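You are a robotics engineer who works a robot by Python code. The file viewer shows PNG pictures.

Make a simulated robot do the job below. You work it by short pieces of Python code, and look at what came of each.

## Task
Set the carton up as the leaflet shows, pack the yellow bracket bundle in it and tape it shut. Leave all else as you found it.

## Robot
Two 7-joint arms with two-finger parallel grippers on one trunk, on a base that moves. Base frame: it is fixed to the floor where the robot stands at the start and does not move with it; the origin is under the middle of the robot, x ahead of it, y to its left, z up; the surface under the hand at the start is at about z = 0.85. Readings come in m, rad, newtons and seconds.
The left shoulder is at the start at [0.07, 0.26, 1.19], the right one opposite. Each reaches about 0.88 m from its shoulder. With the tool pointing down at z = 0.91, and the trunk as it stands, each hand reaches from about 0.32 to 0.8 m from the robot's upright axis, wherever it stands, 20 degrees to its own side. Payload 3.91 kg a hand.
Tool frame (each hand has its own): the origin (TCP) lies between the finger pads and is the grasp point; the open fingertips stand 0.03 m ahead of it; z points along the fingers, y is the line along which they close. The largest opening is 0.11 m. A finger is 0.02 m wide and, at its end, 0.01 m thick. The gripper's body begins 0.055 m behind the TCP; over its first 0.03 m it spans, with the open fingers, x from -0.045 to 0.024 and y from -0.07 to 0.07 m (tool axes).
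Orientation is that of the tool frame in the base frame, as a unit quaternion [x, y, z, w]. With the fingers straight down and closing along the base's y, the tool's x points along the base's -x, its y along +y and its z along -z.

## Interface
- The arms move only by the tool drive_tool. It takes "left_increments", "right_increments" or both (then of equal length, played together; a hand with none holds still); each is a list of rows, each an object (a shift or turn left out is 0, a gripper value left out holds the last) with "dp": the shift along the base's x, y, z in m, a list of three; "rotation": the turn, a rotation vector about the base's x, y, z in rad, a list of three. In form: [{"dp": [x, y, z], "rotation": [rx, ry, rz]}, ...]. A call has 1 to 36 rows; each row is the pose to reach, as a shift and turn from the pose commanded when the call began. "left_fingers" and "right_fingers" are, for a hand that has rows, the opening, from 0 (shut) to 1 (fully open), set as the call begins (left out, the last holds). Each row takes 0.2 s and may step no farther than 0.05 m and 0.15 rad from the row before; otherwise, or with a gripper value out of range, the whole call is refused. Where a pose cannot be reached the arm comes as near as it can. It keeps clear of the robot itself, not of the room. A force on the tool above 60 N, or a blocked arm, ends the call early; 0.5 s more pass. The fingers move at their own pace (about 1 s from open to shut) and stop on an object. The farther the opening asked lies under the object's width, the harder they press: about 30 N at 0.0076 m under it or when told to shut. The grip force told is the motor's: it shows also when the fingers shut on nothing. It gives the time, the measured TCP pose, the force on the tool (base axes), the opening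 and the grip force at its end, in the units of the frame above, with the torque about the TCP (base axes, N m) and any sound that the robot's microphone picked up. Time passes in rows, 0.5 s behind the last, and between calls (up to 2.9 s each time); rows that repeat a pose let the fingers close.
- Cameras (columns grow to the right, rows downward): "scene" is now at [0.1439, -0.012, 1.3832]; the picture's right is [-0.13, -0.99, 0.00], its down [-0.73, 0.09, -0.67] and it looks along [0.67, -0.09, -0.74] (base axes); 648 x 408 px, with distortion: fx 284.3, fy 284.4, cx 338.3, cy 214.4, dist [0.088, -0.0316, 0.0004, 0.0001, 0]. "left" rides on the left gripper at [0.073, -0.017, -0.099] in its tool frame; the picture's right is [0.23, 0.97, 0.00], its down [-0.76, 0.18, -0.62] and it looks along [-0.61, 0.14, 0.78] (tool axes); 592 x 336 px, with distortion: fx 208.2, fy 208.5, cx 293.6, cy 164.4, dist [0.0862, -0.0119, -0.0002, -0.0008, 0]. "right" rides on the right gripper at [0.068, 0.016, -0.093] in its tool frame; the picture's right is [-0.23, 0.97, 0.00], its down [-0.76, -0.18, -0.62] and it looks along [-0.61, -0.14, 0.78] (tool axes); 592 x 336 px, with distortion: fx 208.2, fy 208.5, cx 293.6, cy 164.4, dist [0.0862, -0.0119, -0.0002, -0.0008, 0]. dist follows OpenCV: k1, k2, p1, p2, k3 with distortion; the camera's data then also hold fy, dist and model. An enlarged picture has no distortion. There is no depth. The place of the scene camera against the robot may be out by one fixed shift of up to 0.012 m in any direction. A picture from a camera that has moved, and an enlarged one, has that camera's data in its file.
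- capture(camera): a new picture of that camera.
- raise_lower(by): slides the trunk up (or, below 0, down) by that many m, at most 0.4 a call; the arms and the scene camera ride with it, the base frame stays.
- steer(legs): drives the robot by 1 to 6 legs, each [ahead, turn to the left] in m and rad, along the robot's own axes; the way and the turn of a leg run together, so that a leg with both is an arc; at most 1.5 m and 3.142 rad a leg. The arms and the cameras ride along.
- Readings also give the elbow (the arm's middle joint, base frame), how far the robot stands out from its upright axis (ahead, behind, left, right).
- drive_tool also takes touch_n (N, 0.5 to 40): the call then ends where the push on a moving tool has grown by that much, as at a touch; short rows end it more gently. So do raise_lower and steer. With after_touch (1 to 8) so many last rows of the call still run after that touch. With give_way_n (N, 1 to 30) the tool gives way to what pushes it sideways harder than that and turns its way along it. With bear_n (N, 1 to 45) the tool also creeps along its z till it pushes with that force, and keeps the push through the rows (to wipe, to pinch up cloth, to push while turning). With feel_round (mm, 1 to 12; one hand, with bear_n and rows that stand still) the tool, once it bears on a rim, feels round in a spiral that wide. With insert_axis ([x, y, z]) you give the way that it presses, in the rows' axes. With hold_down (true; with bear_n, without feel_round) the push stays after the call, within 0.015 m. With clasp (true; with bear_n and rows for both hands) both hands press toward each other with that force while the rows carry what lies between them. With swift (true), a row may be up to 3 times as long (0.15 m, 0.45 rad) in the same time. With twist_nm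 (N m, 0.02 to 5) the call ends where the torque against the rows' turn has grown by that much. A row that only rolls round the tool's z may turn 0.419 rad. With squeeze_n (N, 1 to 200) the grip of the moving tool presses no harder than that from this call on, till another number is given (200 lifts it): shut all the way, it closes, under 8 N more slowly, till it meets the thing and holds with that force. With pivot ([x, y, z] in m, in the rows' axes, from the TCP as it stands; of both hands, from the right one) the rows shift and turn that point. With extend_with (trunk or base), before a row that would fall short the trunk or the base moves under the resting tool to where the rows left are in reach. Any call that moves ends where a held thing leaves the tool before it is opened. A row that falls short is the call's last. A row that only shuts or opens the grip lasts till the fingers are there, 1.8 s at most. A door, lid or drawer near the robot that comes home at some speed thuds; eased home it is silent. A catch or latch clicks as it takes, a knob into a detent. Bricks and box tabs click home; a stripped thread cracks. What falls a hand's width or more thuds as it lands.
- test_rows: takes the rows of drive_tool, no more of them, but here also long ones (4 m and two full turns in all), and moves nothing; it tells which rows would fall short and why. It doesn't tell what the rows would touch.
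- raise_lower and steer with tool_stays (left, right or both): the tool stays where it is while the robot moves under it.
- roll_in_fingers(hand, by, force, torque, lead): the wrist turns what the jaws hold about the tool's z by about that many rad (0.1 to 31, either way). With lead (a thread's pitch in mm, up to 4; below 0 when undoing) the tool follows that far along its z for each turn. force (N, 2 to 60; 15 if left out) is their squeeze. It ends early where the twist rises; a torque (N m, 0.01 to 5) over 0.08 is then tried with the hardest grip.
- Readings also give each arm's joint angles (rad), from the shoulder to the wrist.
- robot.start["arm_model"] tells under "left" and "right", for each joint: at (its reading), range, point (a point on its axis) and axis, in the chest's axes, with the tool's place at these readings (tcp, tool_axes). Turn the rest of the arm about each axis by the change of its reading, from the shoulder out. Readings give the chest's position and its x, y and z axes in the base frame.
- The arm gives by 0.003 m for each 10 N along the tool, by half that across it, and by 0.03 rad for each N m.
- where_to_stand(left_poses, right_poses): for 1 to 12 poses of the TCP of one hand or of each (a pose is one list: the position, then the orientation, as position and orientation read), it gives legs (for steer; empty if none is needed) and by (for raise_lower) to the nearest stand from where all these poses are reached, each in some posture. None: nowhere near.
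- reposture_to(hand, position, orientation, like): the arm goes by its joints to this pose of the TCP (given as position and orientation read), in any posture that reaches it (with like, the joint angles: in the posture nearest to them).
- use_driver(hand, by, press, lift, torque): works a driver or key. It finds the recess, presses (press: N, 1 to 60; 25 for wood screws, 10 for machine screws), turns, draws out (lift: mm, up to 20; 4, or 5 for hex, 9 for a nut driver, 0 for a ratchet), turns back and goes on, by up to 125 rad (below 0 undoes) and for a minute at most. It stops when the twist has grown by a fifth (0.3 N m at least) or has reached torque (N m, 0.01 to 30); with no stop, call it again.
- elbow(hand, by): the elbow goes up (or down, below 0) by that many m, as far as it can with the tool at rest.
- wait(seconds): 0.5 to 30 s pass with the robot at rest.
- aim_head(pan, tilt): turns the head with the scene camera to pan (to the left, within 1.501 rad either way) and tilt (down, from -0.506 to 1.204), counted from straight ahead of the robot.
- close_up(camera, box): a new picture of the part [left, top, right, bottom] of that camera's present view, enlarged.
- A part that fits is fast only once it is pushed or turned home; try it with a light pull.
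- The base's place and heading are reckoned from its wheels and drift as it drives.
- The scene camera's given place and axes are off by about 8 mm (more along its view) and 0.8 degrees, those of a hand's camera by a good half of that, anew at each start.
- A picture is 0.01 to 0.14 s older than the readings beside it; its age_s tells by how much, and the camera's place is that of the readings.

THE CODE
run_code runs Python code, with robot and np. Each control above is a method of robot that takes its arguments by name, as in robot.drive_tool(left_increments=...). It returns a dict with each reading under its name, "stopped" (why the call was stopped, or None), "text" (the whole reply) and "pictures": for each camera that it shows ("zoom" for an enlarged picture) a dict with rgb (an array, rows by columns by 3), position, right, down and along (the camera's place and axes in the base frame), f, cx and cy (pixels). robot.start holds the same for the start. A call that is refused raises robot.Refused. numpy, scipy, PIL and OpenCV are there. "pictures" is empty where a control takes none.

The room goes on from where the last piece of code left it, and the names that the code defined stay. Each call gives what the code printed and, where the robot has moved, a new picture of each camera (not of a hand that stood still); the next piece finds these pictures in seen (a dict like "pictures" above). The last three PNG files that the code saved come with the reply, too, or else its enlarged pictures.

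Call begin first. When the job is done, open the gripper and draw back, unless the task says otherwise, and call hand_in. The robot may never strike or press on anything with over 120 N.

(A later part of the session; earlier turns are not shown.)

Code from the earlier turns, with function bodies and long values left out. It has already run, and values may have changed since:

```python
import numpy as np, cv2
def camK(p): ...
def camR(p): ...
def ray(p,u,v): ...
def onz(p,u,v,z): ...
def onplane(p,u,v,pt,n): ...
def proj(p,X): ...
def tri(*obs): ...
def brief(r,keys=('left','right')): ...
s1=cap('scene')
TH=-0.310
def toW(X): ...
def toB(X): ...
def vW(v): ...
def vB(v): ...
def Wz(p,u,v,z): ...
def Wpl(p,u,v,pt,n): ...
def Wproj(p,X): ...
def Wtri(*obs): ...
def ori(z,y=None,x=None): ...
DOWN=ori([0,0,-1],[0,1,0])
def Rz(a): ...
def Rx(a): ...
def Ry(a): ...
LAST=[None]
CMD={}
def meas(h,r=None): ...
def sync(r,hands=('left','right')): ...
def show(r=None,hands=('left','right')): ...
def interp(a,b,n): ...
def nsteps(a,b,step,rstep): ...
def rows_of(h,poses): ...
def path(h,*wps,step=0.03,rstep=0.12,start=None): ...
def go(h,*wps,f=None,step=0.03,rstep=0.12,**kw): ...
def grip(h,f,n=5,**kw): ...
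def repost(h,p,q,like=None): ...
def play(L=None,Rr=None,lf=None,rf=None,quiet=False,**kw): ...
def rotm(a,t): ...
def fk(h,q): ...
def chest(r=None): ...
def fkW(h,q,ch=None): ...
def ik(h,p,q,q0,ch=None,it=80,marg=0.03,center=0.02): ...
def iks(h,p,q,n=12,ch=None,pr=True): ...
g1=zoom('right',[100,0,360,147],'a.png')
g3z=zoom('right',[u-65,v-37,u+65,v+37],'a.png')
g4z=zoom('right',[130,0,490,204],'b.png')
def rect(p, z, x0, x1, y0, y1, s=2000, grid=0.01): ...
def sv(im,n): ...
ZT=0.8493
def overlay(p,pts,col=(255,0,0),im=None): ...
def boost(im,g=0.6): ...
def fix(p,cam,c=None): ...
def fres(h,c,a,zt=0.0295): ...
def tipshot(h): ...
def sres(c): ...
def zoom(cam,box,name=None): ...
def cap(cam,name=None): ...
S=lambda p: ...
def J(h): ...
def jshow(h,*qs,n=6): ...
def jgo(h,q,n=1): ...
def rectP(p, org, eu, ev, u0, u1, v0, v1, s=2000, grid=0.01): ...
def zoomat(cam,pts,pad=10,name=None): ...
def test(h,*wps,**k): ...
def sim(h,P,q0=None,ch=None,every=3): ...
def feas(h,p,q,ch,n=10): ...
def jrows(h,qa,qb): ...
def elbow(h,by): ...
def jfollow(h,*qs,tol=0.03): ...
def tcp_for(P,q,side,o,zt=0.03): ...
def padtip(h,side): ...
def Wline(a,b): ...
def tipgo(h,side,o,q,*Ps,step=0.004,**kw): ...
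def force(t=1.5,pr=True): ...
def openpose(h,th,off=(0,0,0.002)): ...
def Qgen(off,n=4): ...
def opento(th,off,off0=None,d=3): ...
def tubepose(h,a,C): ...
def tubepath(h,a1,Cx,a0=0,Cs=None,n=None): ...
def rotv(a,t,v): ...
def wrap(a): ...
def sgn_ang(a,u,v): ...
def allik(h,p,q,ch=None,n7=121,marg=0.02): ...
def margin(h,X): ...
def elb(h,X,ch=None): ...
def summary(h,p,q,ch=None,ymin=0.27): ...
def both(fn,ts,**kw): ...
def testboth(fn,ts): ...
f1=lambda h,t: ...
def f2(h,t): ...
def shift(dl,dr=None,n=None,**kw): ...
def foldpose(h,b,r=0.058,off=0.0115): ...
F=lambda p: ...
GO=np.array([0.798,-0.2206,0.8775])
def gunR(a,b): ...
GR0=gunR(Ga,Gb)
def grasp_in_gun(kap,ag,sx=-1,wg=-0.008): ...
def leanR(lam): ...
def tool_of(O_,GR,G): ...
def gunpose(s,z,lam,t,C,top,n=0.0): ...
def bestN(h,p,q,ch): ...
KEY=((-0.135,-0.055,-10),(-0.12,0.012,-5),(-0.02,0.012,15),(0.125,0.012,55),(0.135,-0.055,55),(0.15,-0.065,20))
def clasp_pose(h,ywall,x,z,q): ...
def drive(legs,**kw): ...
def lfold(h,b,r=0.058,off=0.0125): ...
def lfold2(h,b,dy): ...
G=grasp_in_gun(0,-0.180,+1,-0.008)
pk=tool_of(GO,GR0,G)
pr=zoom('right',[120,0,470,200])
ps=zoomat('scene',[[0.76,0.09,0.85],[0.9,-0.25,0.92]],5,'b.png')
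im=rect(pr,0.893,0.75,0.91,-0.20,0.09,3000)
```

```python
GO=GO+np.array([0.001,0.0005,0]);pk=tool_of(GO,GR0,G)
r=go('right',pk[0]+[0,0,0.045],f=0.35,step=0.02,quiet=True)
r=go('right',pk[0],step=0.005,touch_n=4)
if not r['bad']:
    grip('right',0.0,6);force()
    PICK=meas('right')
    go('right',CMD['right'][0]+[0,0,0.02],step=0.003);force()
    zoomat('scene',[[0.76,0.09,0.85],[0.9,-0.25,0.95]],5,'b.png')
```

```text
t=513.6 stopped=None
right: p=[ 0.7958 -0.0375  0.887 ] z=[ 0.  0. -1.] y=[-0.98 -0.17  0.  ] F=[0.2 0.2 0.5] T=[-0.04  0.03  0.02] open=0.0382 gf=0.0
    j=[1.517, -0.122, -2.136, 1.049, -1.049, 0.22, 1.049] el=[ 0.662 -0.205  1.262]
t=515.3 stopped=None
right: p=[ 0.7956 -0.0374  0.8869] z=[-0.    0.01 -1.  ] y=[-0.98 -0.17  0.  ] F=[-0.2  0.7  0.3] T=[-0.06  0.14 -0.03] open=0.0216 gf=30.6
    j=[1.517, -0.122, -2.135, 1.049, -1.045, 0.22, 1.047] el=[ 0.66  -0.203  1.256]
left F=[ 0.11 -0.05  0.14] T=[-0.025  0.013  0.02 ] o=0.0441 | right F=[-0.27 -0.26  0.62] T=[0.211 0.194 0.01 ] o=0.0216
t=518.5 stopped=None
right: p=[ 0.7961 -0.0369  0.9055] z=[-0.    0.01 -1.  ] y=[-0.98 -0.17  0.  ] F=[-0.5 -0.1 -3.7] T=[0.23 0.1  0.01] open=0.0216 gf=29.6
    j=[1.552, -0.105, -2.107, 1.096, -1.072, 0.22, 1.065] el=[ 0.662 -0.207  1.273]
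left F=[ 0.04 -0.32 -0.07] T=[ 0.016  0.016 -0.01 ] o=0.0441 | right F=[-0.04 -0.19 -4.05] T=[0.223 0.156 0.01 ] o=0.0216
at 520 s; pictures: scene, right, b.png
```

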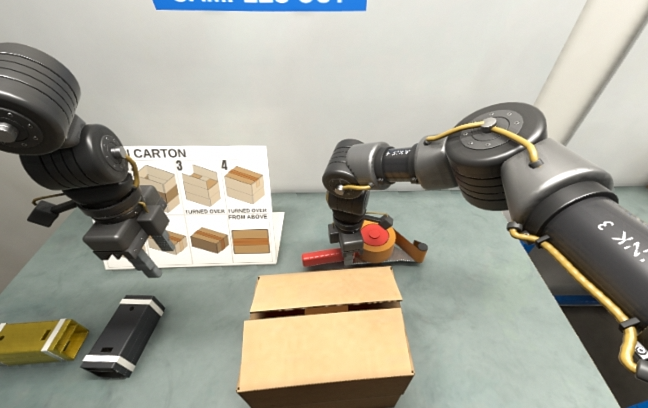

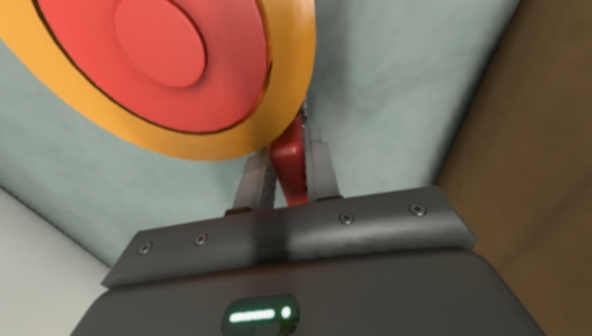

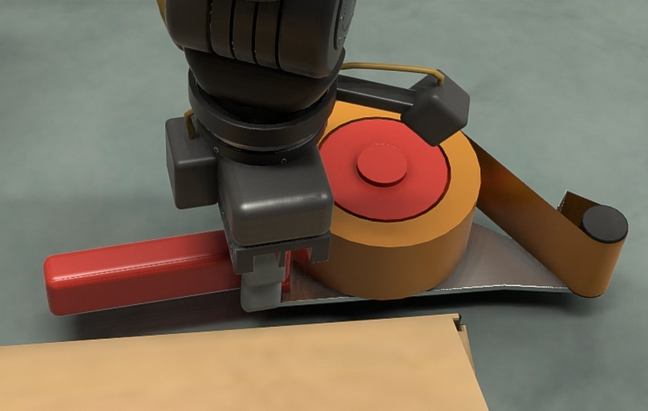

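```python
ref_gun=zoom('right',[0,0,400,227],'a.png')
# gun in the hand, from the measured pick pose
Gm=(GR0.inv().apply(PICK[0]-GO),GR0.inv()*PICK[1]);print(Gm[0],np.degrees((Gm[1]*G[1].inv()).as_rotvec()))
r=go('right',CMD['right'][0]+[0,0,0.12],[0.76,-0.2,1.16],step=0.02)
def hold1(C,top,t,s=0.085,p=40,n=0.0,camup=False):
    t=np.array([t[0],t[1],0.]);up=np.array([0,0,1.]);w=np.cross(t,up);pr=np.radians(p)
    z=-t*np.cos(pr)-up*np.sin(pr);x=(t*np.sin(pr)-up*np.cos(pr))*(-1 if camup else 1);q=ori(z,x=x)
    corner=q.apply([-0.01 if camup else 0.01,0,0.03])
    return (np.array([C[0],C[1],top])+s*t+n*w-corner,q)
def hold2(C,top,t,s=0.0,n=0.072,lean=25):
    t=np.array([t[0],t[1],0.]);up=np.array([0,0,1.]);w=np.cross(t,up);l=np.radians(lean)
    z=-w*np.sin(l)-up*np.cos(l);x=w*np.cos(l)-up*np.sin(l);q=ori(z,x=x)
    return (np.array([C[0],C[1],top])+s*t+n*w-q.apply([0.01,0,0.03]),q)
res=[]
for g in (30,40,50,60):
    gr=np.radians(g);t=(-np.cos(gr),np.sin(gr))
    for D in (0.52,0.56,0.60,0.64):
        for yo in (-0.1,-0.05,0,0.05):
            for zc in (1.425,1.36):
                ch=(np.array([0,0,zc]),np.eye(3));C=(D,yo)
                ms=[bestN('right',*tool_of(*gunpose(*k,t,C,1.038),G),ch)[0] for k in KEY]
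                if min(ms)<0.1: continue
                hs=[bestN('left',*hold1(C,1.038,t),ch)[0],bestN('left',*hold1(C,1.038,t,camup=True),ch)[0],bestN('left',*hold2(C,1.038,t,s=0.03),ch)[0]]
                res.append((min(min(ms),max(hs[:2]),hs[2]),g,D,yo,zc,np.round(ms,2),np.round(hs,2)))
res.sort(key=lambda r:-r[0])
for r_ in res[:20]: print(round(r_[0],2),*r_[1:])
```

```text
[ 0.0281 -0.1806 -0.0094] [ 0.3234 -0.0222 -0.153 ]
t=524.0 stopped=None
right: p=[ 0.7604 -0.1975  1.1613] z=[-0.    0.01 -1.  ] y=[-0.98 -0.17  0.  ] F=[-0.6  0.  -5.4] T=[ 0.27  0.12 -0.02] open=0.0216 gf=30.0
    j=[2.112, 0.367, -2.016, 1.695, -1.267, 0.471, 1.089] el=[ 0.602 -0.383  1.468]
0.42 40 0.56 0 1.425 [0.89 0.93 0.52 0.45 0.51 0.5 ] [0.42 0.42 0.45]
0.35 30 0.6 0 1.425 [0.35 0.73 0.73 0.39 0.56 0.52] [0.49 0.49 0.44]
0.34 30 0.6 0.05 1.425 [0.34 0.72 0.78 0.5  0.56 0.61] [0.46 0.45 0.46]
0.34 40 0.56 0.05 1.425 [0.89 0.94 0.58 0.34 0.36 0.52] [0.38 0.39 0.43]
0.34 30 0.56 0.05 1.425 [0.63 0.91 0.64 0.43 0.55 0.52] [0.33 0.34 0.53]
0.33 40 0.6 0.05 1.36 [0.83 0.96 0.61 0.34 0.36 0.52] [0.37 0.37 0.33]
0.33 40 0.56 -0.05 1.425 [0.87 0.94 0.49 0.33 0.51 0.4 ] [0.48 0.48 0.39]
0.32 30 0.6 0.05 1.36 [0.54 0.82 0.69 0.37 0.5  0.47] [0.32 0.32 0.43]
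0.32 30 0.56 0 1.425 [0.64 0.94 0.6  0.32 0.49 0.43] [0.38 0.38 0.52]
0.31 40 0.6 0 1.36 [0.84 1.   0.56 0.39 0.48 0.45] [0.42 0.41 0.31]
0.3 30 0.6 -0.05 1.425 [0.33 0.72 0.71 0.3  0.47 0.45] [0.56 0.56 0.38]
0.27 40 0.6 0.05 1.425 [0.68 0.92 0.7  0.39 0.38 0.54] [0.5  0.51 0.27]
0.26 40 0.52 -0.05 1.425 [1.02 0.79 0.36 0.26 0.45 0.32] [0.37 0.37 0.5 ]
0.26 40 0.6 -0.05 1.36 [0.82 1.02 0.54 0.26 0.4  0.35] [0.48 0.47 0.26]
0.25 30 0.52 0 1.425 [0.85 0.95 0.47 0.25 0.44 0.34] [0.28 0.28 0.54]
0.24 40 0.56 0.05 1.36 [0.99 0.85 0.48 0.29 0.31 0.47] [0.24 0.24 0.4 ]
0.24 40 0.6 0 1.425 [0.68 0.97 0.65 0.51 0.52 0.59] [0.54 0.54 0.24]
0.23 30 0.52 0.05 1.425 [0.85 0.96 0.52 0.37 0.54 0.44] [0.22 0.23 0.55]
0.22 40 0.56 -0.1 1.425 [0.83 0.98 0.48 0.22 0.41 0.32] [0.55 0.55 0.26]
0.22 30 0.6 -0.1 1.425 [0.26 0.69 0.71 0.22 0.4  0.4 ] [0.65 0.65 0.27]
at 524 s; pictures: scene, right, a.png
```

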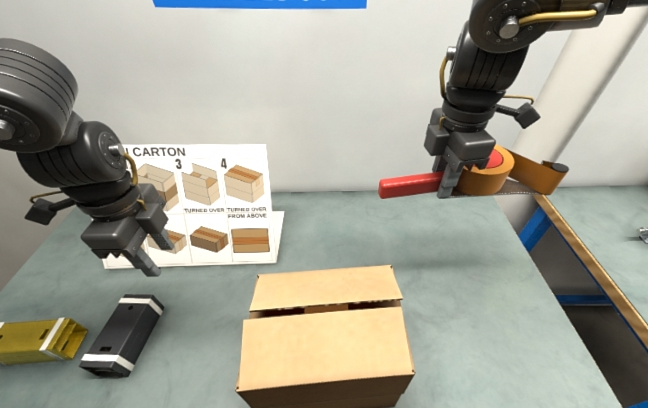

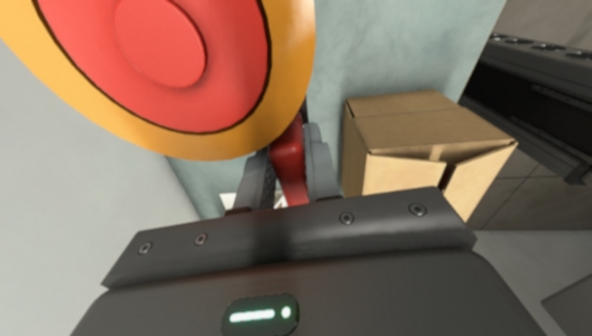

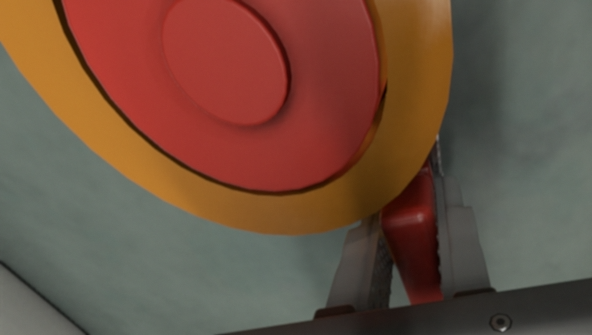

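```python
print('legs',Wz(S(s1),160,391,0),Wz(S(s1),450,383,0))
r=robot.raise_lower(by=0.14);force(0.5,False);sync(LAST[0])
go('right',[0.70,-0.22,1.27],quiet=True)
def pose2d():
    x,y,h=LAST[0]['robot x, y, heading'];p=toW([x,y,0]);return p[0],p[1],np.degrees(h-TH)
print(pose2d())
CB=np.array([0.564,0.004]);Hs=-42.0;Ds=0.57
tgt=CB-Ds*np.array([np.cos(np.radians(Hs)),np.sin(np.radians(Hs))]);print(tgt)
x,y,hd=pose2d()
drive([[tgt[0]-x,0]]);x,y,hd=pose2d()
back=np.degrees(np.arctan2(y-tgt[1],x-tgt[0]));dist=np.hypot(x-tgt[0],y-tgt[1])
drive([[0,np.radians(back-hd)],[-dist,0]]);x,y,hd=pose2d();print(x,y,hd)
drive([[0,np.radians(Hs-hd)]]);print(pose2d());show()
```

```text
legs [0.4834 0.7217 0.    ] [ 0.4904 -0.4767  0.    ]
(np.float64(0.2249905916253954), np.float64(-0.004478133545859415), np.float64(-1.0886198107485652))
[0.1404 0.3854]
chest [ 0.1385 -0.0036  1.4307] heading -1.39
chest [0.1434 0.3885 1.4306] heading -91.39
0.14703788673739332 0.38868227366809704 -91.21488098482705
chest [0.1459 0.3881 1.4299] heading -42.54
(np.float64(0.14412359006650302), np.float64(0.3882737704073539), np.float64(-42.685355737246326))
t=545.2 stopped=None
left: p=[0.6788 0.3211 1.2193] z=[-0.01 -0.   -1.  ] y=[ 0.75 -0.66 -0.  ] F=[-0.7  0.1 -0.9] T=[ 0.01  0.   -0.03] open=0.0441 gf=0.0
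    j=[2.04, 0.808, -2.047, 2.176, -1.281, 0.192, 1.346] el=[0.733 0.546 1.542]
right: p=[ 0.3621 -0.0883  1.2693] z=[ 0.01  0.01 -1.  ] y=[-0.86  0.52 -0.  ] F=[ 0.3  0.6 -4.4] T=[ 0.25 -0.09 -0.02] open=0.0216 gf=30.5
    j=[2.091, 0.497, -1.984, 1.995, -1.237, 0.353, 1.267] el=[ 0.143 -0.171  1.592]
at 545 s; pictures: scene, right, left
```

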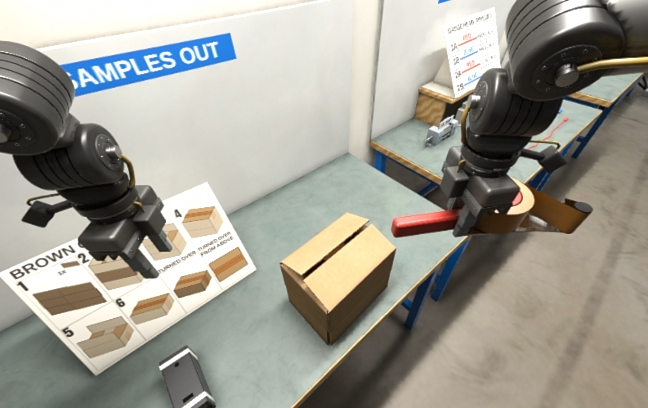

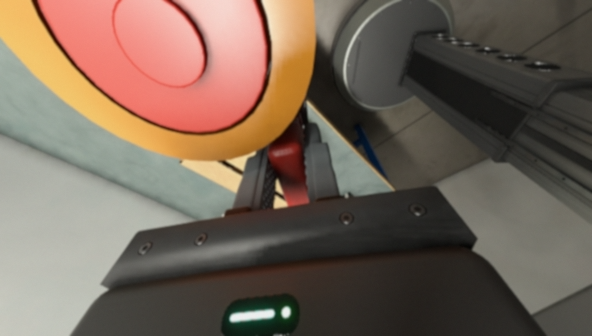

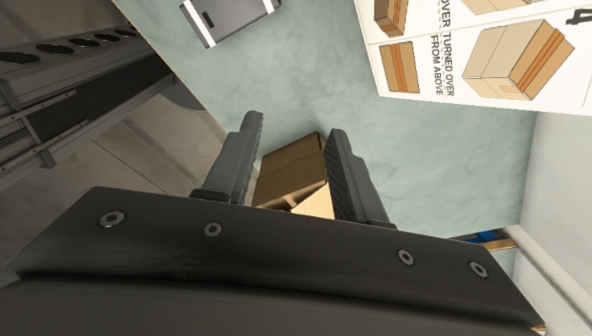

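```python
zb=zoomat('scene',[[0.45,0.14,0.85],[0.66,0.14,1.07],[0.46,-0.14,0.85],[0.66,-0.14,1.07]],12,'a.png')
tt=np.array([-np.sin(np.radians(4)),np.cos(np.radians(4))])
park=tool_of(*gunpose(-0.15,0.04,0,tt,CB,1.038,n=-0.17),Gm);print(park[0],summary('right',*park))
test('right',park)
```

```text
[ 0.3975 -0.1862  1.2586]  N: ez[-0.33,0.00] best m=0.55 ez=-0.30 j=[ 0.3  0.6  0.1  2.  -0.9 -0.   0.9]
6 rows: every row is in reach
at 545 s; pictures: scene, a.png
```

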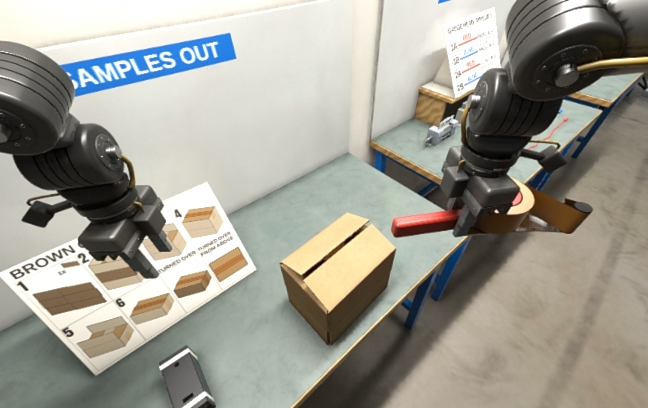

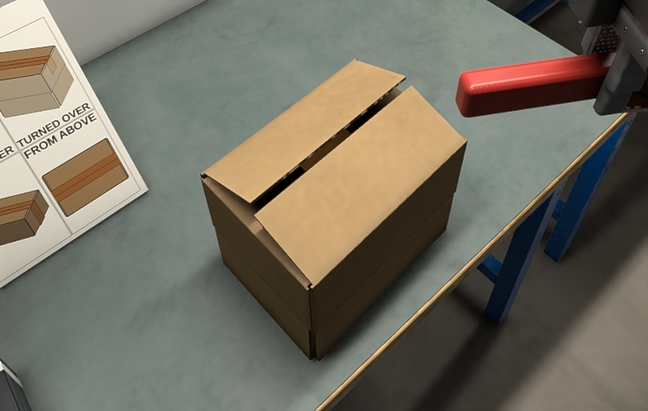

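```python
cs={n:Wz(zb,*uv,1.036) for n,uv in dict(nl=(311,287),nr=(467,142),fl=(201,176),fr=(356,60)).items()};print(cs)
print('leaf',Wz(zb,148,190,ZT),'edge',Wz(zb,315,410,ZT),Wz(zb,628,113,ZT))
r=go('right',park,step=0.02,rstep=0.08);force()
print(summary('right',*CMD['right']))
```

```text
{'nl': array([0.468 , 0.1227, 1.036 ]), 'nr': array([ 0.4802, -0.1152,  1.036 ]), 'fl': array([0.6399, 0.1293, 1.036 ]), 'fr': array([ 0.6555, -0.1112,  1.036 ])}
leaf [0.7954 0.145  0.8493] edge [0.4299 0.1562 0.8493] [ 0.4266 -0.4703  0.8493]
t=550.9 stopped=None
right: p=[ 0.3964 -0.1846  1.2566] z=[1.   0.06 0.01] y=[-0.06  1.    0.  ] F=[ 0.1 -0.8 -4.2] T=[ 0.05  0.07 -0.03] open=0.0216 gf=29.8
    j=[1.22, 1.147, -1.784, 1.984, 0.44, 0.031, 1.232] el=[-0.079 -0.208  1.362]
left F=[0.02 0.31 0.08] T=[-0.016  0.016  0.03 ] o=0.0441 | right F=[-0.07 -0.21 -4.12] T=[0.08  0.078 0.01 ] o=0.0216
 N: ez[-0.33,-0.03] best m=0.55 ez=-0.29 j=[ 0.3  0.6  0.1  2.  -0.8 -0.   0.9]
at 552 s; pictures: scene, right
```

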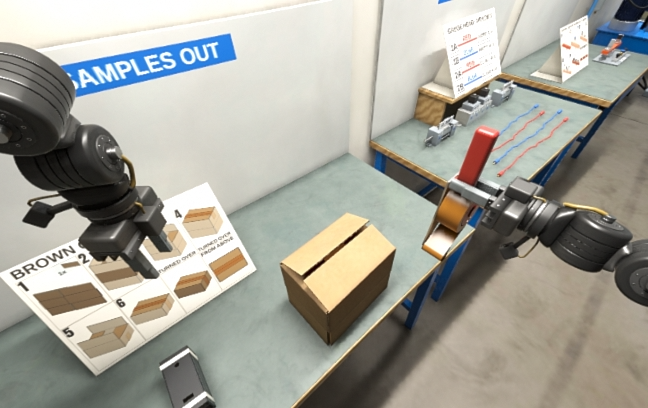

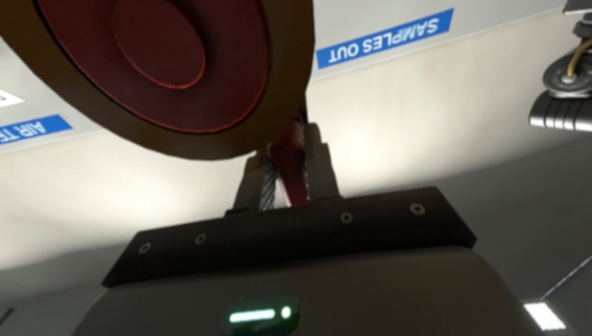

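```python
CB=np.array([0.561,0.0064]);psi=np.radians(3.3);tt=np.array([-np.sin(psi),np.cos(psi)]);TOP=1.038
r=elbow('right',-0.14);sync(r,('right',));show(r,('right',))
h1=hold1(CB,TOP,tt,s=0.082,p=42);print(h1[0],summary('left',*h1))
test('left',(h1[0]+[0.02,0.05,0.1],h1[1]),(h1[0]+[0,0,0.04],h1[1]),h1)
```

```text
t=554.6 stopped=None
right: p=[ 0.3981 -0.1844  1.2558] z=[1.   0.07 0.01] y=[-0.07  1.    0.  ] F=[ 0.2  0.5 -4.8] T=[ 0.07  0.02 -0.02] open=0.0216 gf=30.1
    j=[0.379, 0.925, -0.449, 1.99, -0.298, 0.042, 1.04] el=[-0.098 -0.143  1.218]
[0.5554 0.1038 1.0655]  N: ez[-0.35,-0.02] best m=0.48 ez=-0.29 j=[ 0.5  0.5 -0.8  2.  -0.9 -0.9  1.2]
6 rows: every row is in reach
at 555 s; pictures: scene
```

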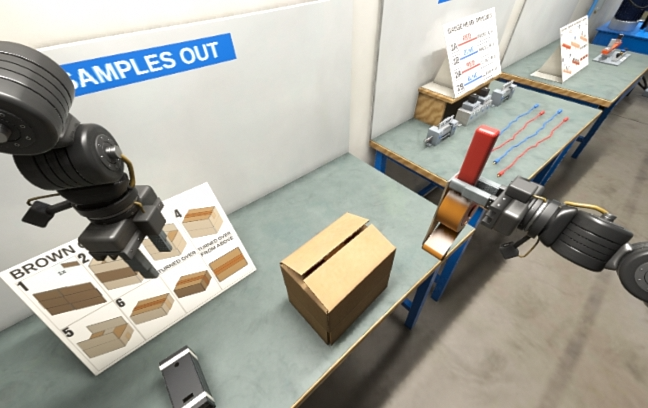

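```python
r=go('left',(h1[0]+[0.02,0.05,0.1],h1[1]),(h1[0]+[0,0,0.04],h1[1]),f=0.42,step=0.02,rstep=0.08)
grip('left',0.42,2,quiet=True)
pl=cap('left')
def BW(s,n,z): 
    t=np.array([tt[0],tt[1],0.]);return np.array([CB[0],CB[1],TOP])+s*t+n*np.cross(t,[0,0,1.])+np.array([0,0,z])
pts=[BW(s,n,-0.002) for s in (-0.12,0.12) for n in (-0.086,0.086)]+[BW(s,0,0.026) for s in (-0.118,0.118)]
zl=zoom('left',[130,0,460,187]);sv(overlay(zl,pts),'a.png')
zb=zoomat('scene',[[0.45,0.14,0.85],[0.66,0.14,1.07],[0.46,-0.14,0.85],[0.66,-0.14,1.07]],12);sv(overlay(zb,pts),'b.png')
```

```text
t=559.7 stopped=None
left: p=[0.5543 0.1063 1.1086] z=[ 0.04 -0.74 -0.67] y=[ 1.    0.06 -0.  ] F=[-0.  -0.2 -0.1] T=[-0.   -0.02 -0.02] open=0.0461 gf=0.0
    j=[1.34, 0.613, -1.854, 2.149, -0.419, -0.796, 1.78] el=[0.734 0.462 1.344]
at 560 s; pictures: scene, left, a.png, b.png
```

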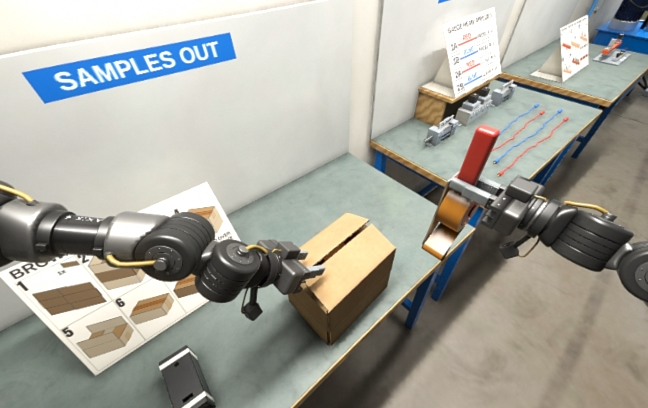

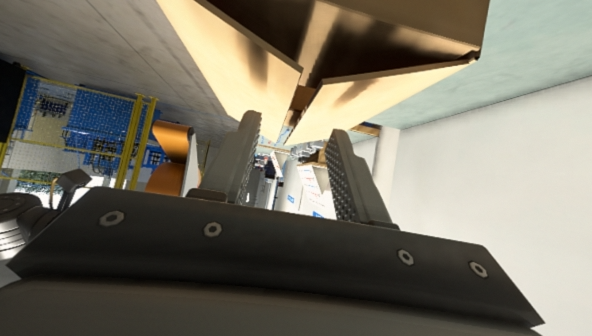

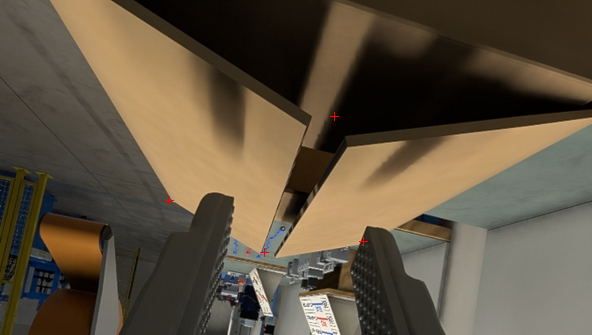

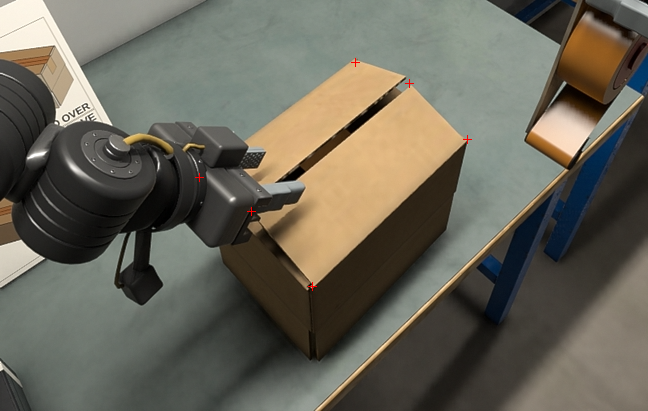

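```python
def toBox(v): 
    t=np.array([tt[0],tt[1],0.]);return np.array([v@t,v@np.cross(t,[0,0,1.]),v[2]])
def mforce(r,h): return vW(r.get(h+'_mean force',r[h+'_contact_force']))
def press(h,target,step=0.001,nmax=15,pr=True):
    for k in range(nmax):
        o=force(0.8,False);fz=o[h][0][2]
        if pr: print('  z',round(float(meas(h)[0][2]),4),'F(s,n,z)',np.round(toBox(o[h][0]),1))
        if fz>=target: return
        go(h,CMD[h][0]+[0,0,-step],quiet=True)
go('left',h1[0]+[0,0,0.004],step=0.003,quiet=True)
press('left',16,0.0012)
zb=zoomat('scene',[[0.45,0.14,0.85],[0.66,0.14,1.07],[0.46,-0.14,0.85],[0.66,-0.14,1.07]],12);sv(overlay(zb,pts[:4]),'b.png')
zl=zoom('left',[180,40,420,176],'a.png')
```

```text
z 1.0749 F(s,n,z) [0.1 0.1 4.2]
  z 1.0729 F(s,n,z) [-0.   0.2  4.2]
  z 1.0723 F(s,n,z) [-0.2  0.1  4.8]
  z 1.0715 F(s,n,z) [0.1 0.6 5. ]
  z 1.07 F(s,n,z) [-0.2 -0.4  5.1]
  z 1.0688 F(s,n,z) [ 0.  -0.1  5.5]
  z 1.0693 F(s,n,z) [-0.2  0.2  5.5]
  z 1.0651 F(s,n,z) [0.1 0.  5.9]
  z 1.0664 F(s,n,z) [0.2 0.4 6.8]
  z 1.0664 F(s,n,z) [-0.2 -0.2  8. ]
  z 1.0663 F(s,n,z) [0.  0.  9.6]
  z 1.0661 F(s,n,z) [ 0.2 -0.  13.9]
  z 1.066 F(s,n,z) [-0.2  0.3 15.4]
  z 1.066 F(s,n,z) [ 0.3  0.4 17.3]
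at 580 s; pictures: scene, right, left, b.png, a.png
```

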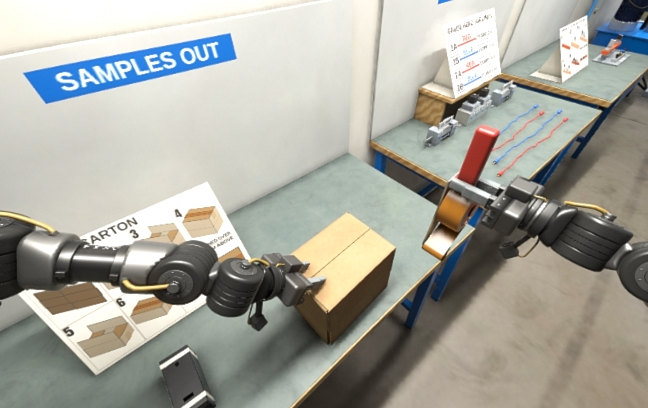

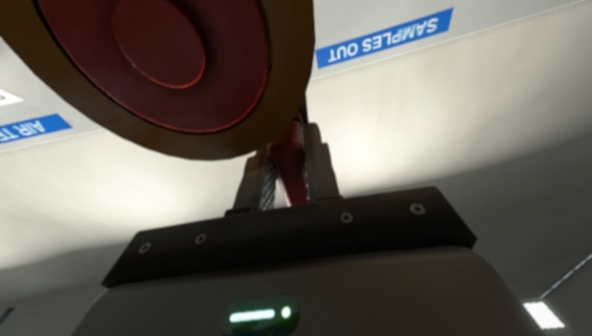

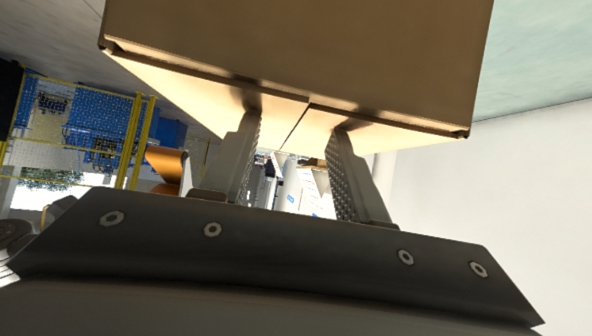

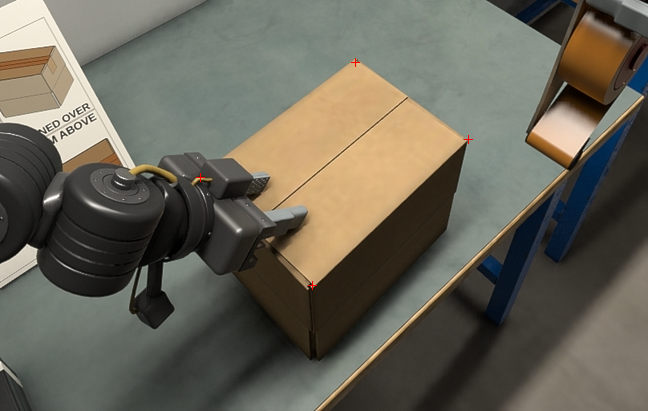

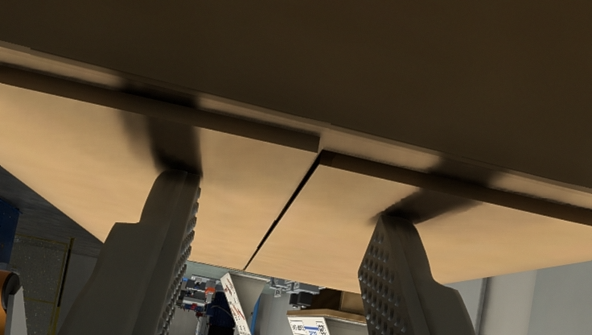

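```python
def Bx(X): return toBox(np.array(X)-np.array([CB[0],CB[1],TOP]))
print('seam',Bx(Wz(zb,408,97,1.0385)),Bx(Wz(zb,273,212,1.0385)),'| left cam',Bx(Wz(zl,321,152,1.0385)),Bx(Wz(zl,246,268,1.0385)))
def GP(s,z,lam,n=0.0): return tool_of(*gunpose(s,z,lam,tt,CB,TOP,n=n),Gm)
def roller(): 
    p,q=meas('right');GR=q*Gm[1].inv();O_=p-GR.apply(Gm[0]);a=toBox(GR.apply([0,1,0]));return Bx(O_),np.degrees(np.arctan2(-a[0],-a[2]))
r=go('right',GP(-0.16,0.035,-8,-0.08),GP(-0.15,0.03,-8),step=0.015);print(roller())
test('right',GP(-0.15,-0.052,-8),GP(-0.133,-0.052,-8),GP(-0.133,0.0,-8),GP(-0.12,0.012,-5),GP(-0.03,0.012,18),GP(0.06,0.012,45),GP(0.125,0.012,56),GP(0.135,-0.055,56),GP(0.15,-0.07,20))
zb=zoomat('scene',[BW(-0.2,-0.06,0.1),BW(-0.2,0.06,0.1),BW(-0.05,0.09,0),BW(-0.05,-0.09,0)],8)
O_=roller()[0];pts=[BW(O_[0],O_[1]+d,O_[2]) for d in (-0.0255,0.0255)]+[BW(-0.12,0,0)];sv(overlay(zb,pts),'a.png')
zl=zoom('left',[220,110,360,190]);sv(overlay(zl,pts),'b.png')
```

```text
seam [-0.1195  0.0005  0.0005] [ 0.0946 -0.0029  0.0005] | left cam [ 0.1178 -0.0013  0.0005] [-0.0922  0.0029  0.0005]
t=583.9 stopped=None
right: p=[ 0.5631 -0.1974  1.2457] z=[1.   0.07 0.  ] y=[-0.07  0.99  0.13] F=[ 0.6  0.2 -2.6] T=[ 0.07 -0.01  0.02] open=0.0216 gf=30.1
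    j=[0.726, 0.532, -0.621, 1.536, -0.407, 0.005, 0.986] el=[ 0.08  -0.143  1.195]
(array([-0.152 , -0.0012,  0.0323]), np.float64(-7.521900164356726))
13 rows: right hand would fall short: row 8, 9, 10, 11, 12, 13 (row 8: the arm would meet the other arm; short by 0.008 m and 0.017 rad; the last pose is in reach with the trunk moved by -0.1 m; with extend_with the robot looks for a place from which the rows are in reach)
at 584 s; pictures: scene, right, a.png, b.png
```

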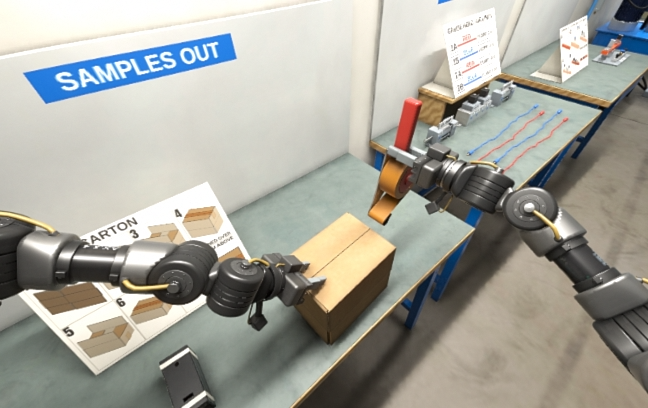

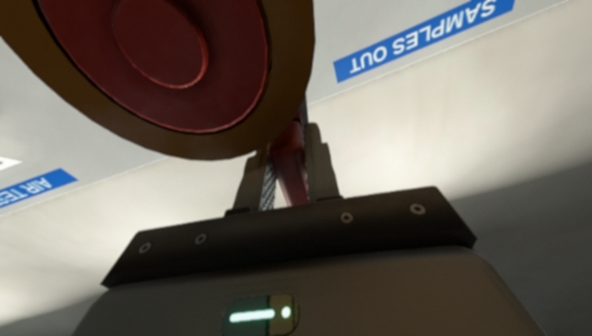

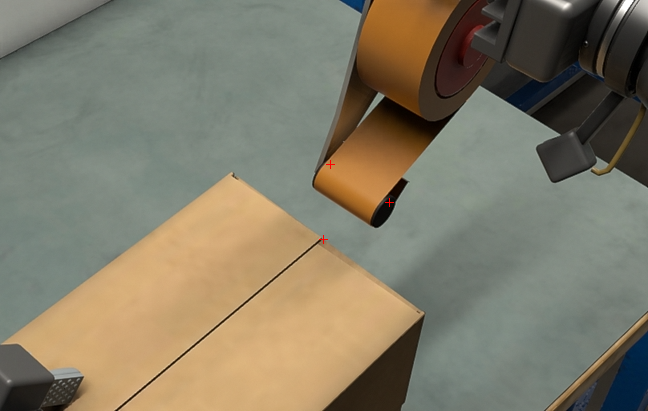

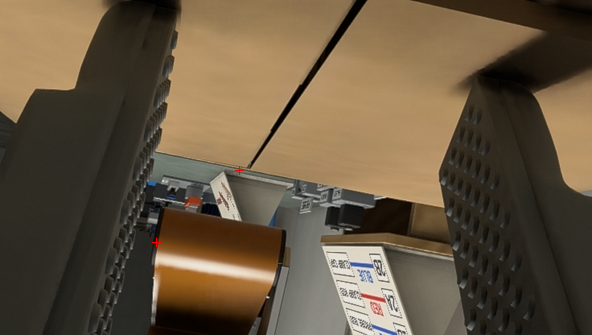

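```python
psi=np.radians(4.1);tt=np.array([-np.sin(psi),np.cos(psi)])
CUR=[-0.15,0.03,-8]
def gstep(*wps,ds=0.004,dl=2.0,hold=4,n=0.0,pr=True,**kw):
    P=[];cur=np.array(CUR,float)
    for w in wps:
        w=np.array(w,float);k=max(1,int(np.ceil(max(np.linalg.norm(w[:2]-cur[:2])/ds,abs(w[2]-cur[2])/dl))))
        P+=[GP(*(cur+(w-cur)*i/k),n=n) for i in range(1,k+1)];cur=w
    CUR[:]=list(cur);r=play(Rr=P+[P[-1]]*hold,quiet=True,**kw)
    Fr=toBox(mforce(r,'right'))+[0,0,4.08];Fl=toBox(mforce(r,'left'));O_,lam=roller()
    snd=[l for l in r['text'].split('\n') if 'sound' in l.lower() or 'heard' in l.lower() or 'micro' in l.lower()]
    if pr: print(f"cmd {np.round(cur,4)} roller {np.round(O_,4)} lam {lam:.1f} F {np.round(Fr,1)} Tn {toBox(vW(r['right_ft_torque']))[1]:.2f} o {r['right_opening']} | holder {np.round(Fl,1)}",snd or '')
    return Fr,r
gstep((-0.15,-0.048,-8),ds=0.008)
s=-0.141
for k in range(14):
    Fr,r=gstep((s,-0.048,-8),ds=0.003)
    if Fr[0]<-3.5 or r['bad']: break
    s+=0.0012
```

```text
cmd [-0.15  -0.048 -8.   ] roller [-0.1506 -0.0009 -0.0442] lam -7.9 F [ 0.1  0.  -0. ] Tn 0.05 o 0.0216 | holder [-0.1 -0.3 17.5] 
cmd [-0.141 -0.048 -8.   ] roller [-0.1443 -0.0027 -0.0468] lam -7.3 F [-1.9  0.2  0.1] Tn -0.37 o 0.0216 | holder [ 0.4  0.  17.6] 
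cmd [-0.1398 -0.048  -8.    ] roller [-0.1443 -0.0006 -0.0468] lam -7.1 F [-2.9 -0.2 -0. ] Tn -0.43 o 0.0216 | holder [ 0.  -0.2 18. ] 
cmd [-0.1386 -0.048  -8.    ] roller [-0.1444 -0.001  -0.0471] lam -6.9 F [-3.7 -0.6  0.4] Tn -0.50 o 0.0216 | holder [ 0.4  0.3 17.9]
at 591 s; pictures: scene, right
```

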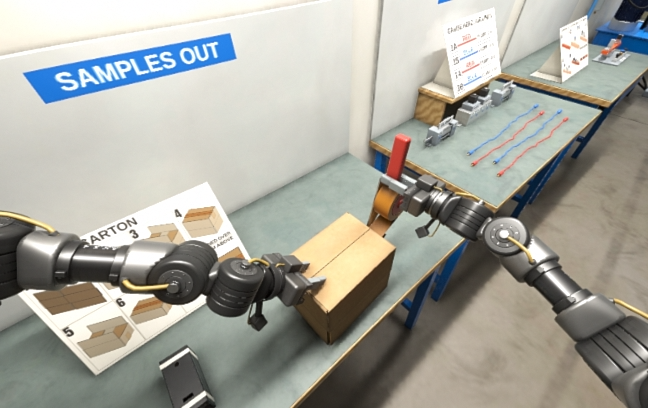

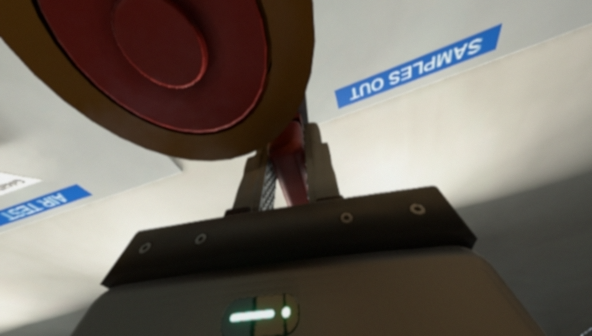

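```python
def gunpts():
    p,q=meas('right');GR=q*Gm[1].inv();O_=p-GR.apply(Gm[0])
    return lambda b,a,w:O_+GR.apply([b,a,w])
g=gunpts()
zb=zoomat('scene',[BW(-0.2,-0.06,0.1),BW(-0.2,0.06,0.1),BW(-0.1,0.05,0),BW(-0.1,-0.05,-0.03)],4)
pts=[g(0.059,-0.106,-0.027),BW(-0.1235,0,-0.003),BW(-0.1235,0.028,-0.003),g(0,0,-0.0255)];sv(overlay(zb,pts),'a.png')
zl=zoom('left',[235,125,335,182]);sv(overlay(zl,pts),'b.png')
print(Wz(F(g4z),271,209,0.853),Wz(F(g4z),440,154,0.853),Wz(F(g1),440,170,0.853),Wz(F(g1),497,159,0.853),Wz(F(g3z),265,292,0.853),Wz(F(g3z),150,309,0.853))
for X in (Wz(F(g4z),271,209,0.853),Wz(F(g1),440,170,0.853),Wz(F(g1),497,159,0.853),Wz(F(g3z),265,292,0.853),Wz(F(g3z),150,309,0.853)): print(GR0.inv().apply(X-GO))
```

```text
[ 0.7829 -0.0406  0.853 ] [ 0.7979 -0.1683  0.853 ] [ 0.794  -0.1739  0.853 ] [ 0.793  -0.2076  0.853 ] [ 0.793  -0.2058  0.853 ] [ 0.7944 -0.1756  0.853 ]
[ 0.0151 -0.1796  0.0245]
[ 0.0031 -0.0464  0.0245]
[-0.0038 -0.0134  0.0245]
[-0.0035 -0.0151  0.0245]
[ 0.0031 -0.0447  0.0245]
at 591 s; pictures: a.png, b.png
```

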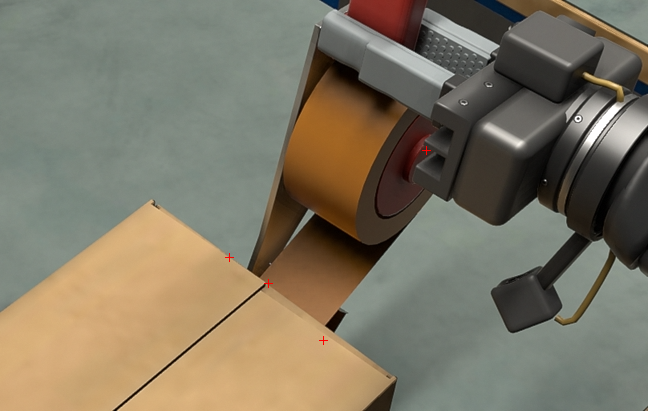

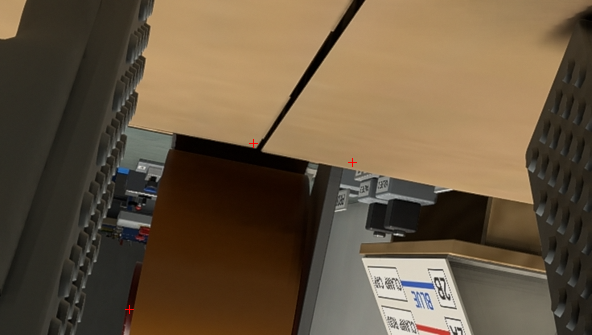

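```python
gstep((-0.1375,-0.048,-8),hold=8)
gstep((-0.138,-0.040,-8),ds=0.002,n=0.0005)
gstep((-0.138,-0.028,-8),ds=0.002,n=0.001)
gstep((-0.138,-0.016,-8),ds=0.002,n=0.0015)
zb=zoomat('scene',[BW(-0.2,-0.06,0.1),BW(-0.2,0.06,0.1),BW(-0.1,0.05,0),BW(-0.1,-0.05,-0.03)],4,'a.png')
print(LAST[0]['text'][-400:])
```

```text
cmd [-0.1375 -0.048  -8.    ] roller [-0.1445 -0.0009 -0.0469] lam -6.7 F [-4.3 -0.3  0.4] Tn -0.65 o 0.0216 | holder [ 0.4 -0.  17.7] ['heard: rip']
cmd [-0.138 -0.04  -8.   ] roller [-0.1431  0.0007 -0.0391] lam -6.8 F [-4.1  0.  -0.3] Tn -0.64 o 0.0216 | holder [ 0.9 -0.1 17.9] 
cmd [-0.138 -0.028 -8.   ] roller [-0.143  -0.002  -0.0271] lam -6.8 F [-3.8 -0.5 -0.8] Tn -0.66 o 0.0216 | holder [ 0.2  0.1 18.3] ['heard: rip']
cmd [-0.138 -0.016 -8.   ] roller [-0.1434  0.0009 -0.015 ] lam -7.0 F [-3.7 -0.2 -0.7] Tn -0.61 o 0.0216 | holder [ 0.6  0.2 17.8] 
87]
right_elbow: [-0.1094, -0.6038, 1.1754]
right joints allow a turn about the tool's z of: [2.793, -4.712]
trunk travel left (down, up): [-0.94, 0.0]
robot x, y, heading: [0.1117, -0.1326, -1.055]
stands out: [0.736, 0.284, 0.527, 0.507]
chest position: [0.1107, -0.1325, 1.4294]
chest axes: [[0.4954, -0.8687, 0.0005], [0.8687, 0.4954, 0.0007], [-0.0009, 0.0001, 1.0]]
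head pan, tilt: [0.0, 0.799]
at 599 s; pictures: scene, right, a.png
```

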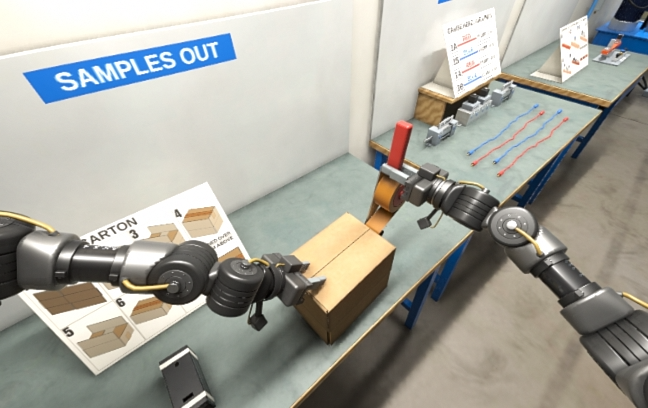

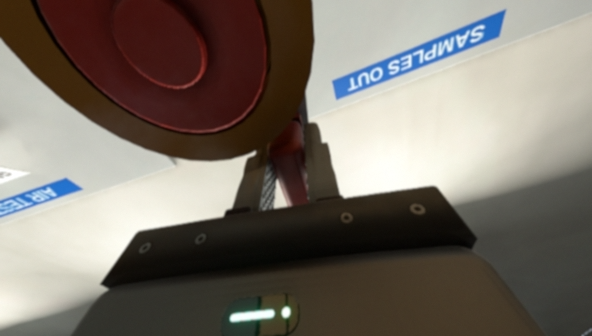

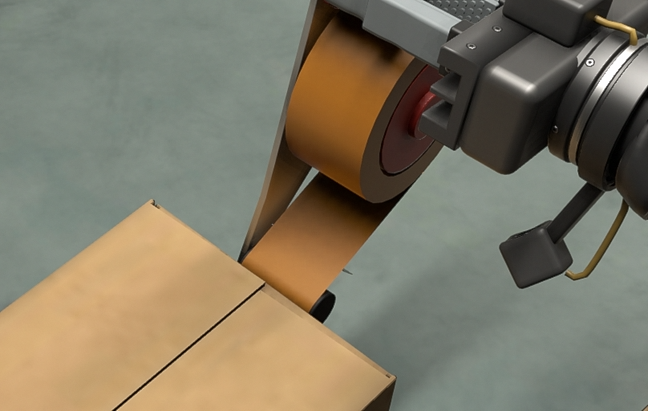

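```python
gstep((-0.138,-0.004,-8),ds=0.002,n=0.002)
gstep((-0.1365,0.002,-7),ds=0.002,n=0.002)
gstep((-0.133,0.007,-5),ds=0.002,n=0.002)
gstep((-0.128,0.010,-2),ds=0.002,n=0.002)
gstep((-0.121,0.012,2),ds=0.002,n=0.0025)
zb=zoomat('scene',[BW(-0.2,-0.06,0.1),BW(-0.2,0.06,0.1),BW(-0.1,0.05,0),BW(-0.1,-0.05,-0.03)],4,'a.png')
```

```text
cmd [-0.138 -0.004 -8.   ] roller [-0.1426  0.0009 -0.0042] lam -7.0 F [-3.5  0.1 -0.1] Tn -0.61 o 0.0216 | holder [ 0.2  0.1 17.8] 
cmd [-0.1365  0.002  -7.    ] roller [-0.1396  0.0023  0.0048] lam -6.2 F [-2.4 -0.1  3.4] Tn -0.18 o 0.0216 | holder [-0.4  0.1 17.6] ['heard: rip']
cmd [-0.133  0.007 -5.   ] roller [-0.1373  0.0008  0.0106] lam -4.2 F [-2.9 -0.2  2.4] Tn -0.33 o 0.0216 | holder [-0.1  0.4 17.3] 
cmd [-0.128  0.01  -2.   ] roller [-0.1262  0.0016  0.0141] lam -2.2 F [-0.4 -0.   3.5] Tn 0.23 o 0.0216 | holder [-0.5 -0.2 17.2] 
cmd [-0.121  0.012  2.   ] roller [-0.1214  0.0007  0.0151] lam 2.1 F [ 0.1 -0.2 -0.1] Tn 0.10 o 0.0216 | holder [ 0.5  0.2 17.5]
at 607 s; pictures: scene, right, a.png
```

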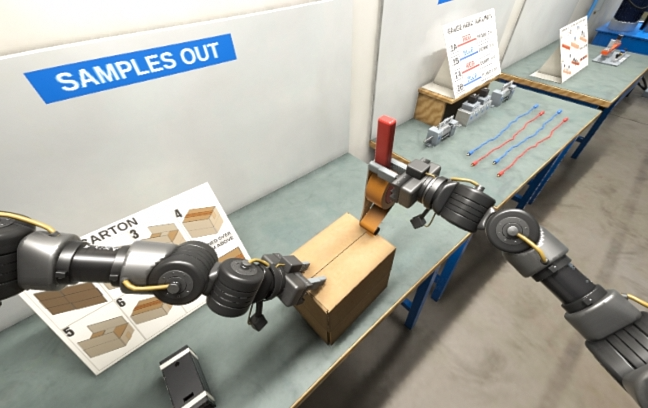

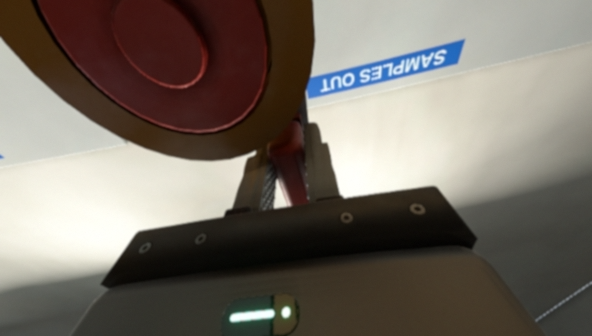

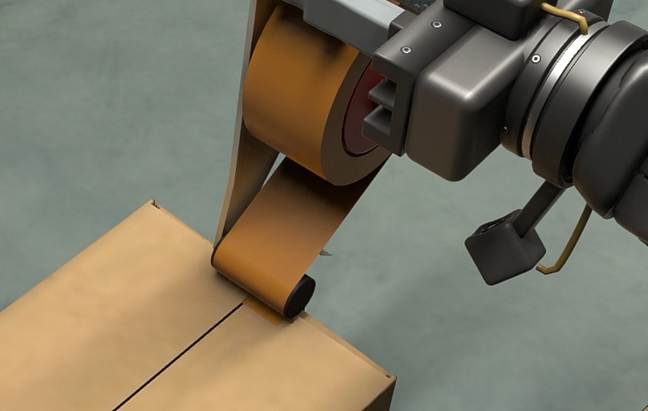

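```python
def runtop(s1,lam1,zc,target=6.5,seg=0.02,n=0.003,k=2.0):
    s0,_,l0=CUR;N=int(np.ceil(abs(s1-s0)/seg))
    for i in range(1,N+1):
        Fr,r=gstep((s0+(s1-s0)*i/N,zc,l0+(lam1-l0)*i/N),ds=0.003,n=n)
        if r['bad']: break
        lam=np.radians(CUR[2]);comp=0.0004+0.03*(0.18*np.sin(lam)+0.028*np.cos(lam))**2
        zc+=float(np.clip(0.7*(Fr[2]-target)*comp,-0.002,0.002))
    return zc
gstep((-0.121,0.0088,2),n=0.003)
zc=runtop(-0.035,18,0.0088)
zb=zoomat('scene',[BW(-0.15,-0.09,0),BW(-0.15,0.09,0),BW(0.02,0.09,0),BW(0.02,-0.09,0)],4,'a.png')
zl=zoom('left',[220,110,360,190],'b.png')
```

```text
cmd [-0.121   0.0088  2.    ] roller [-0.1212  0.001   0.0142] lam 2.0 F [-0.5  0.1  5.3] Tn 0.10 o 0.0216 | holder [-0.2  0.4 16.7] 
cmd [-0.1038  0.0088  5.2   ] roller [-0.1054  0.0016  0.0141] lam 5.4 F [-0.8  0.   7.5] Tn 0.03 o 0.0216 | holder [-0.4  0.5 17. ] 
cmd [-0.0866  0.0091  8.4   ] roller [-0.0864  0.0026  0.0144] lam 8.7 F [-0.5  0.4  6.7] Tn 0.01 o 0.0216 | holder [-0.2 -0.1 16.5] ['heard: rip']
cmd [-0.0694  0.0092 11.6   ] roller [-0.07    0.0023  0.015 ] lam 12.0 F [-0.9 -0.3  7.6] Tn -0.07 o 0.0216 | holder [-0.2  0.4 16.8] ['heard: rip']
cmd [-0.0522  0.0096 14.8   ] roller [-0.0533  0.002   0.0146] lam 15.3 F [-0.8  0.1  8. ] Tn -0.13 o 0.0216 | holder [ 0.1 -0.1 16.4] ['heard: rip']
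cmd [-0.035   0.0102 18.    ] roller [-0.0384  0.0021  0.0143] lam 18.6 F [-0.6 -0.1  7.5] Tn -0.22 o 0.0216 | holder [-0.1 -0.1 16.4] ['heard: rip']
at 619 s; pictures: scene, right, a.png, b.png
```

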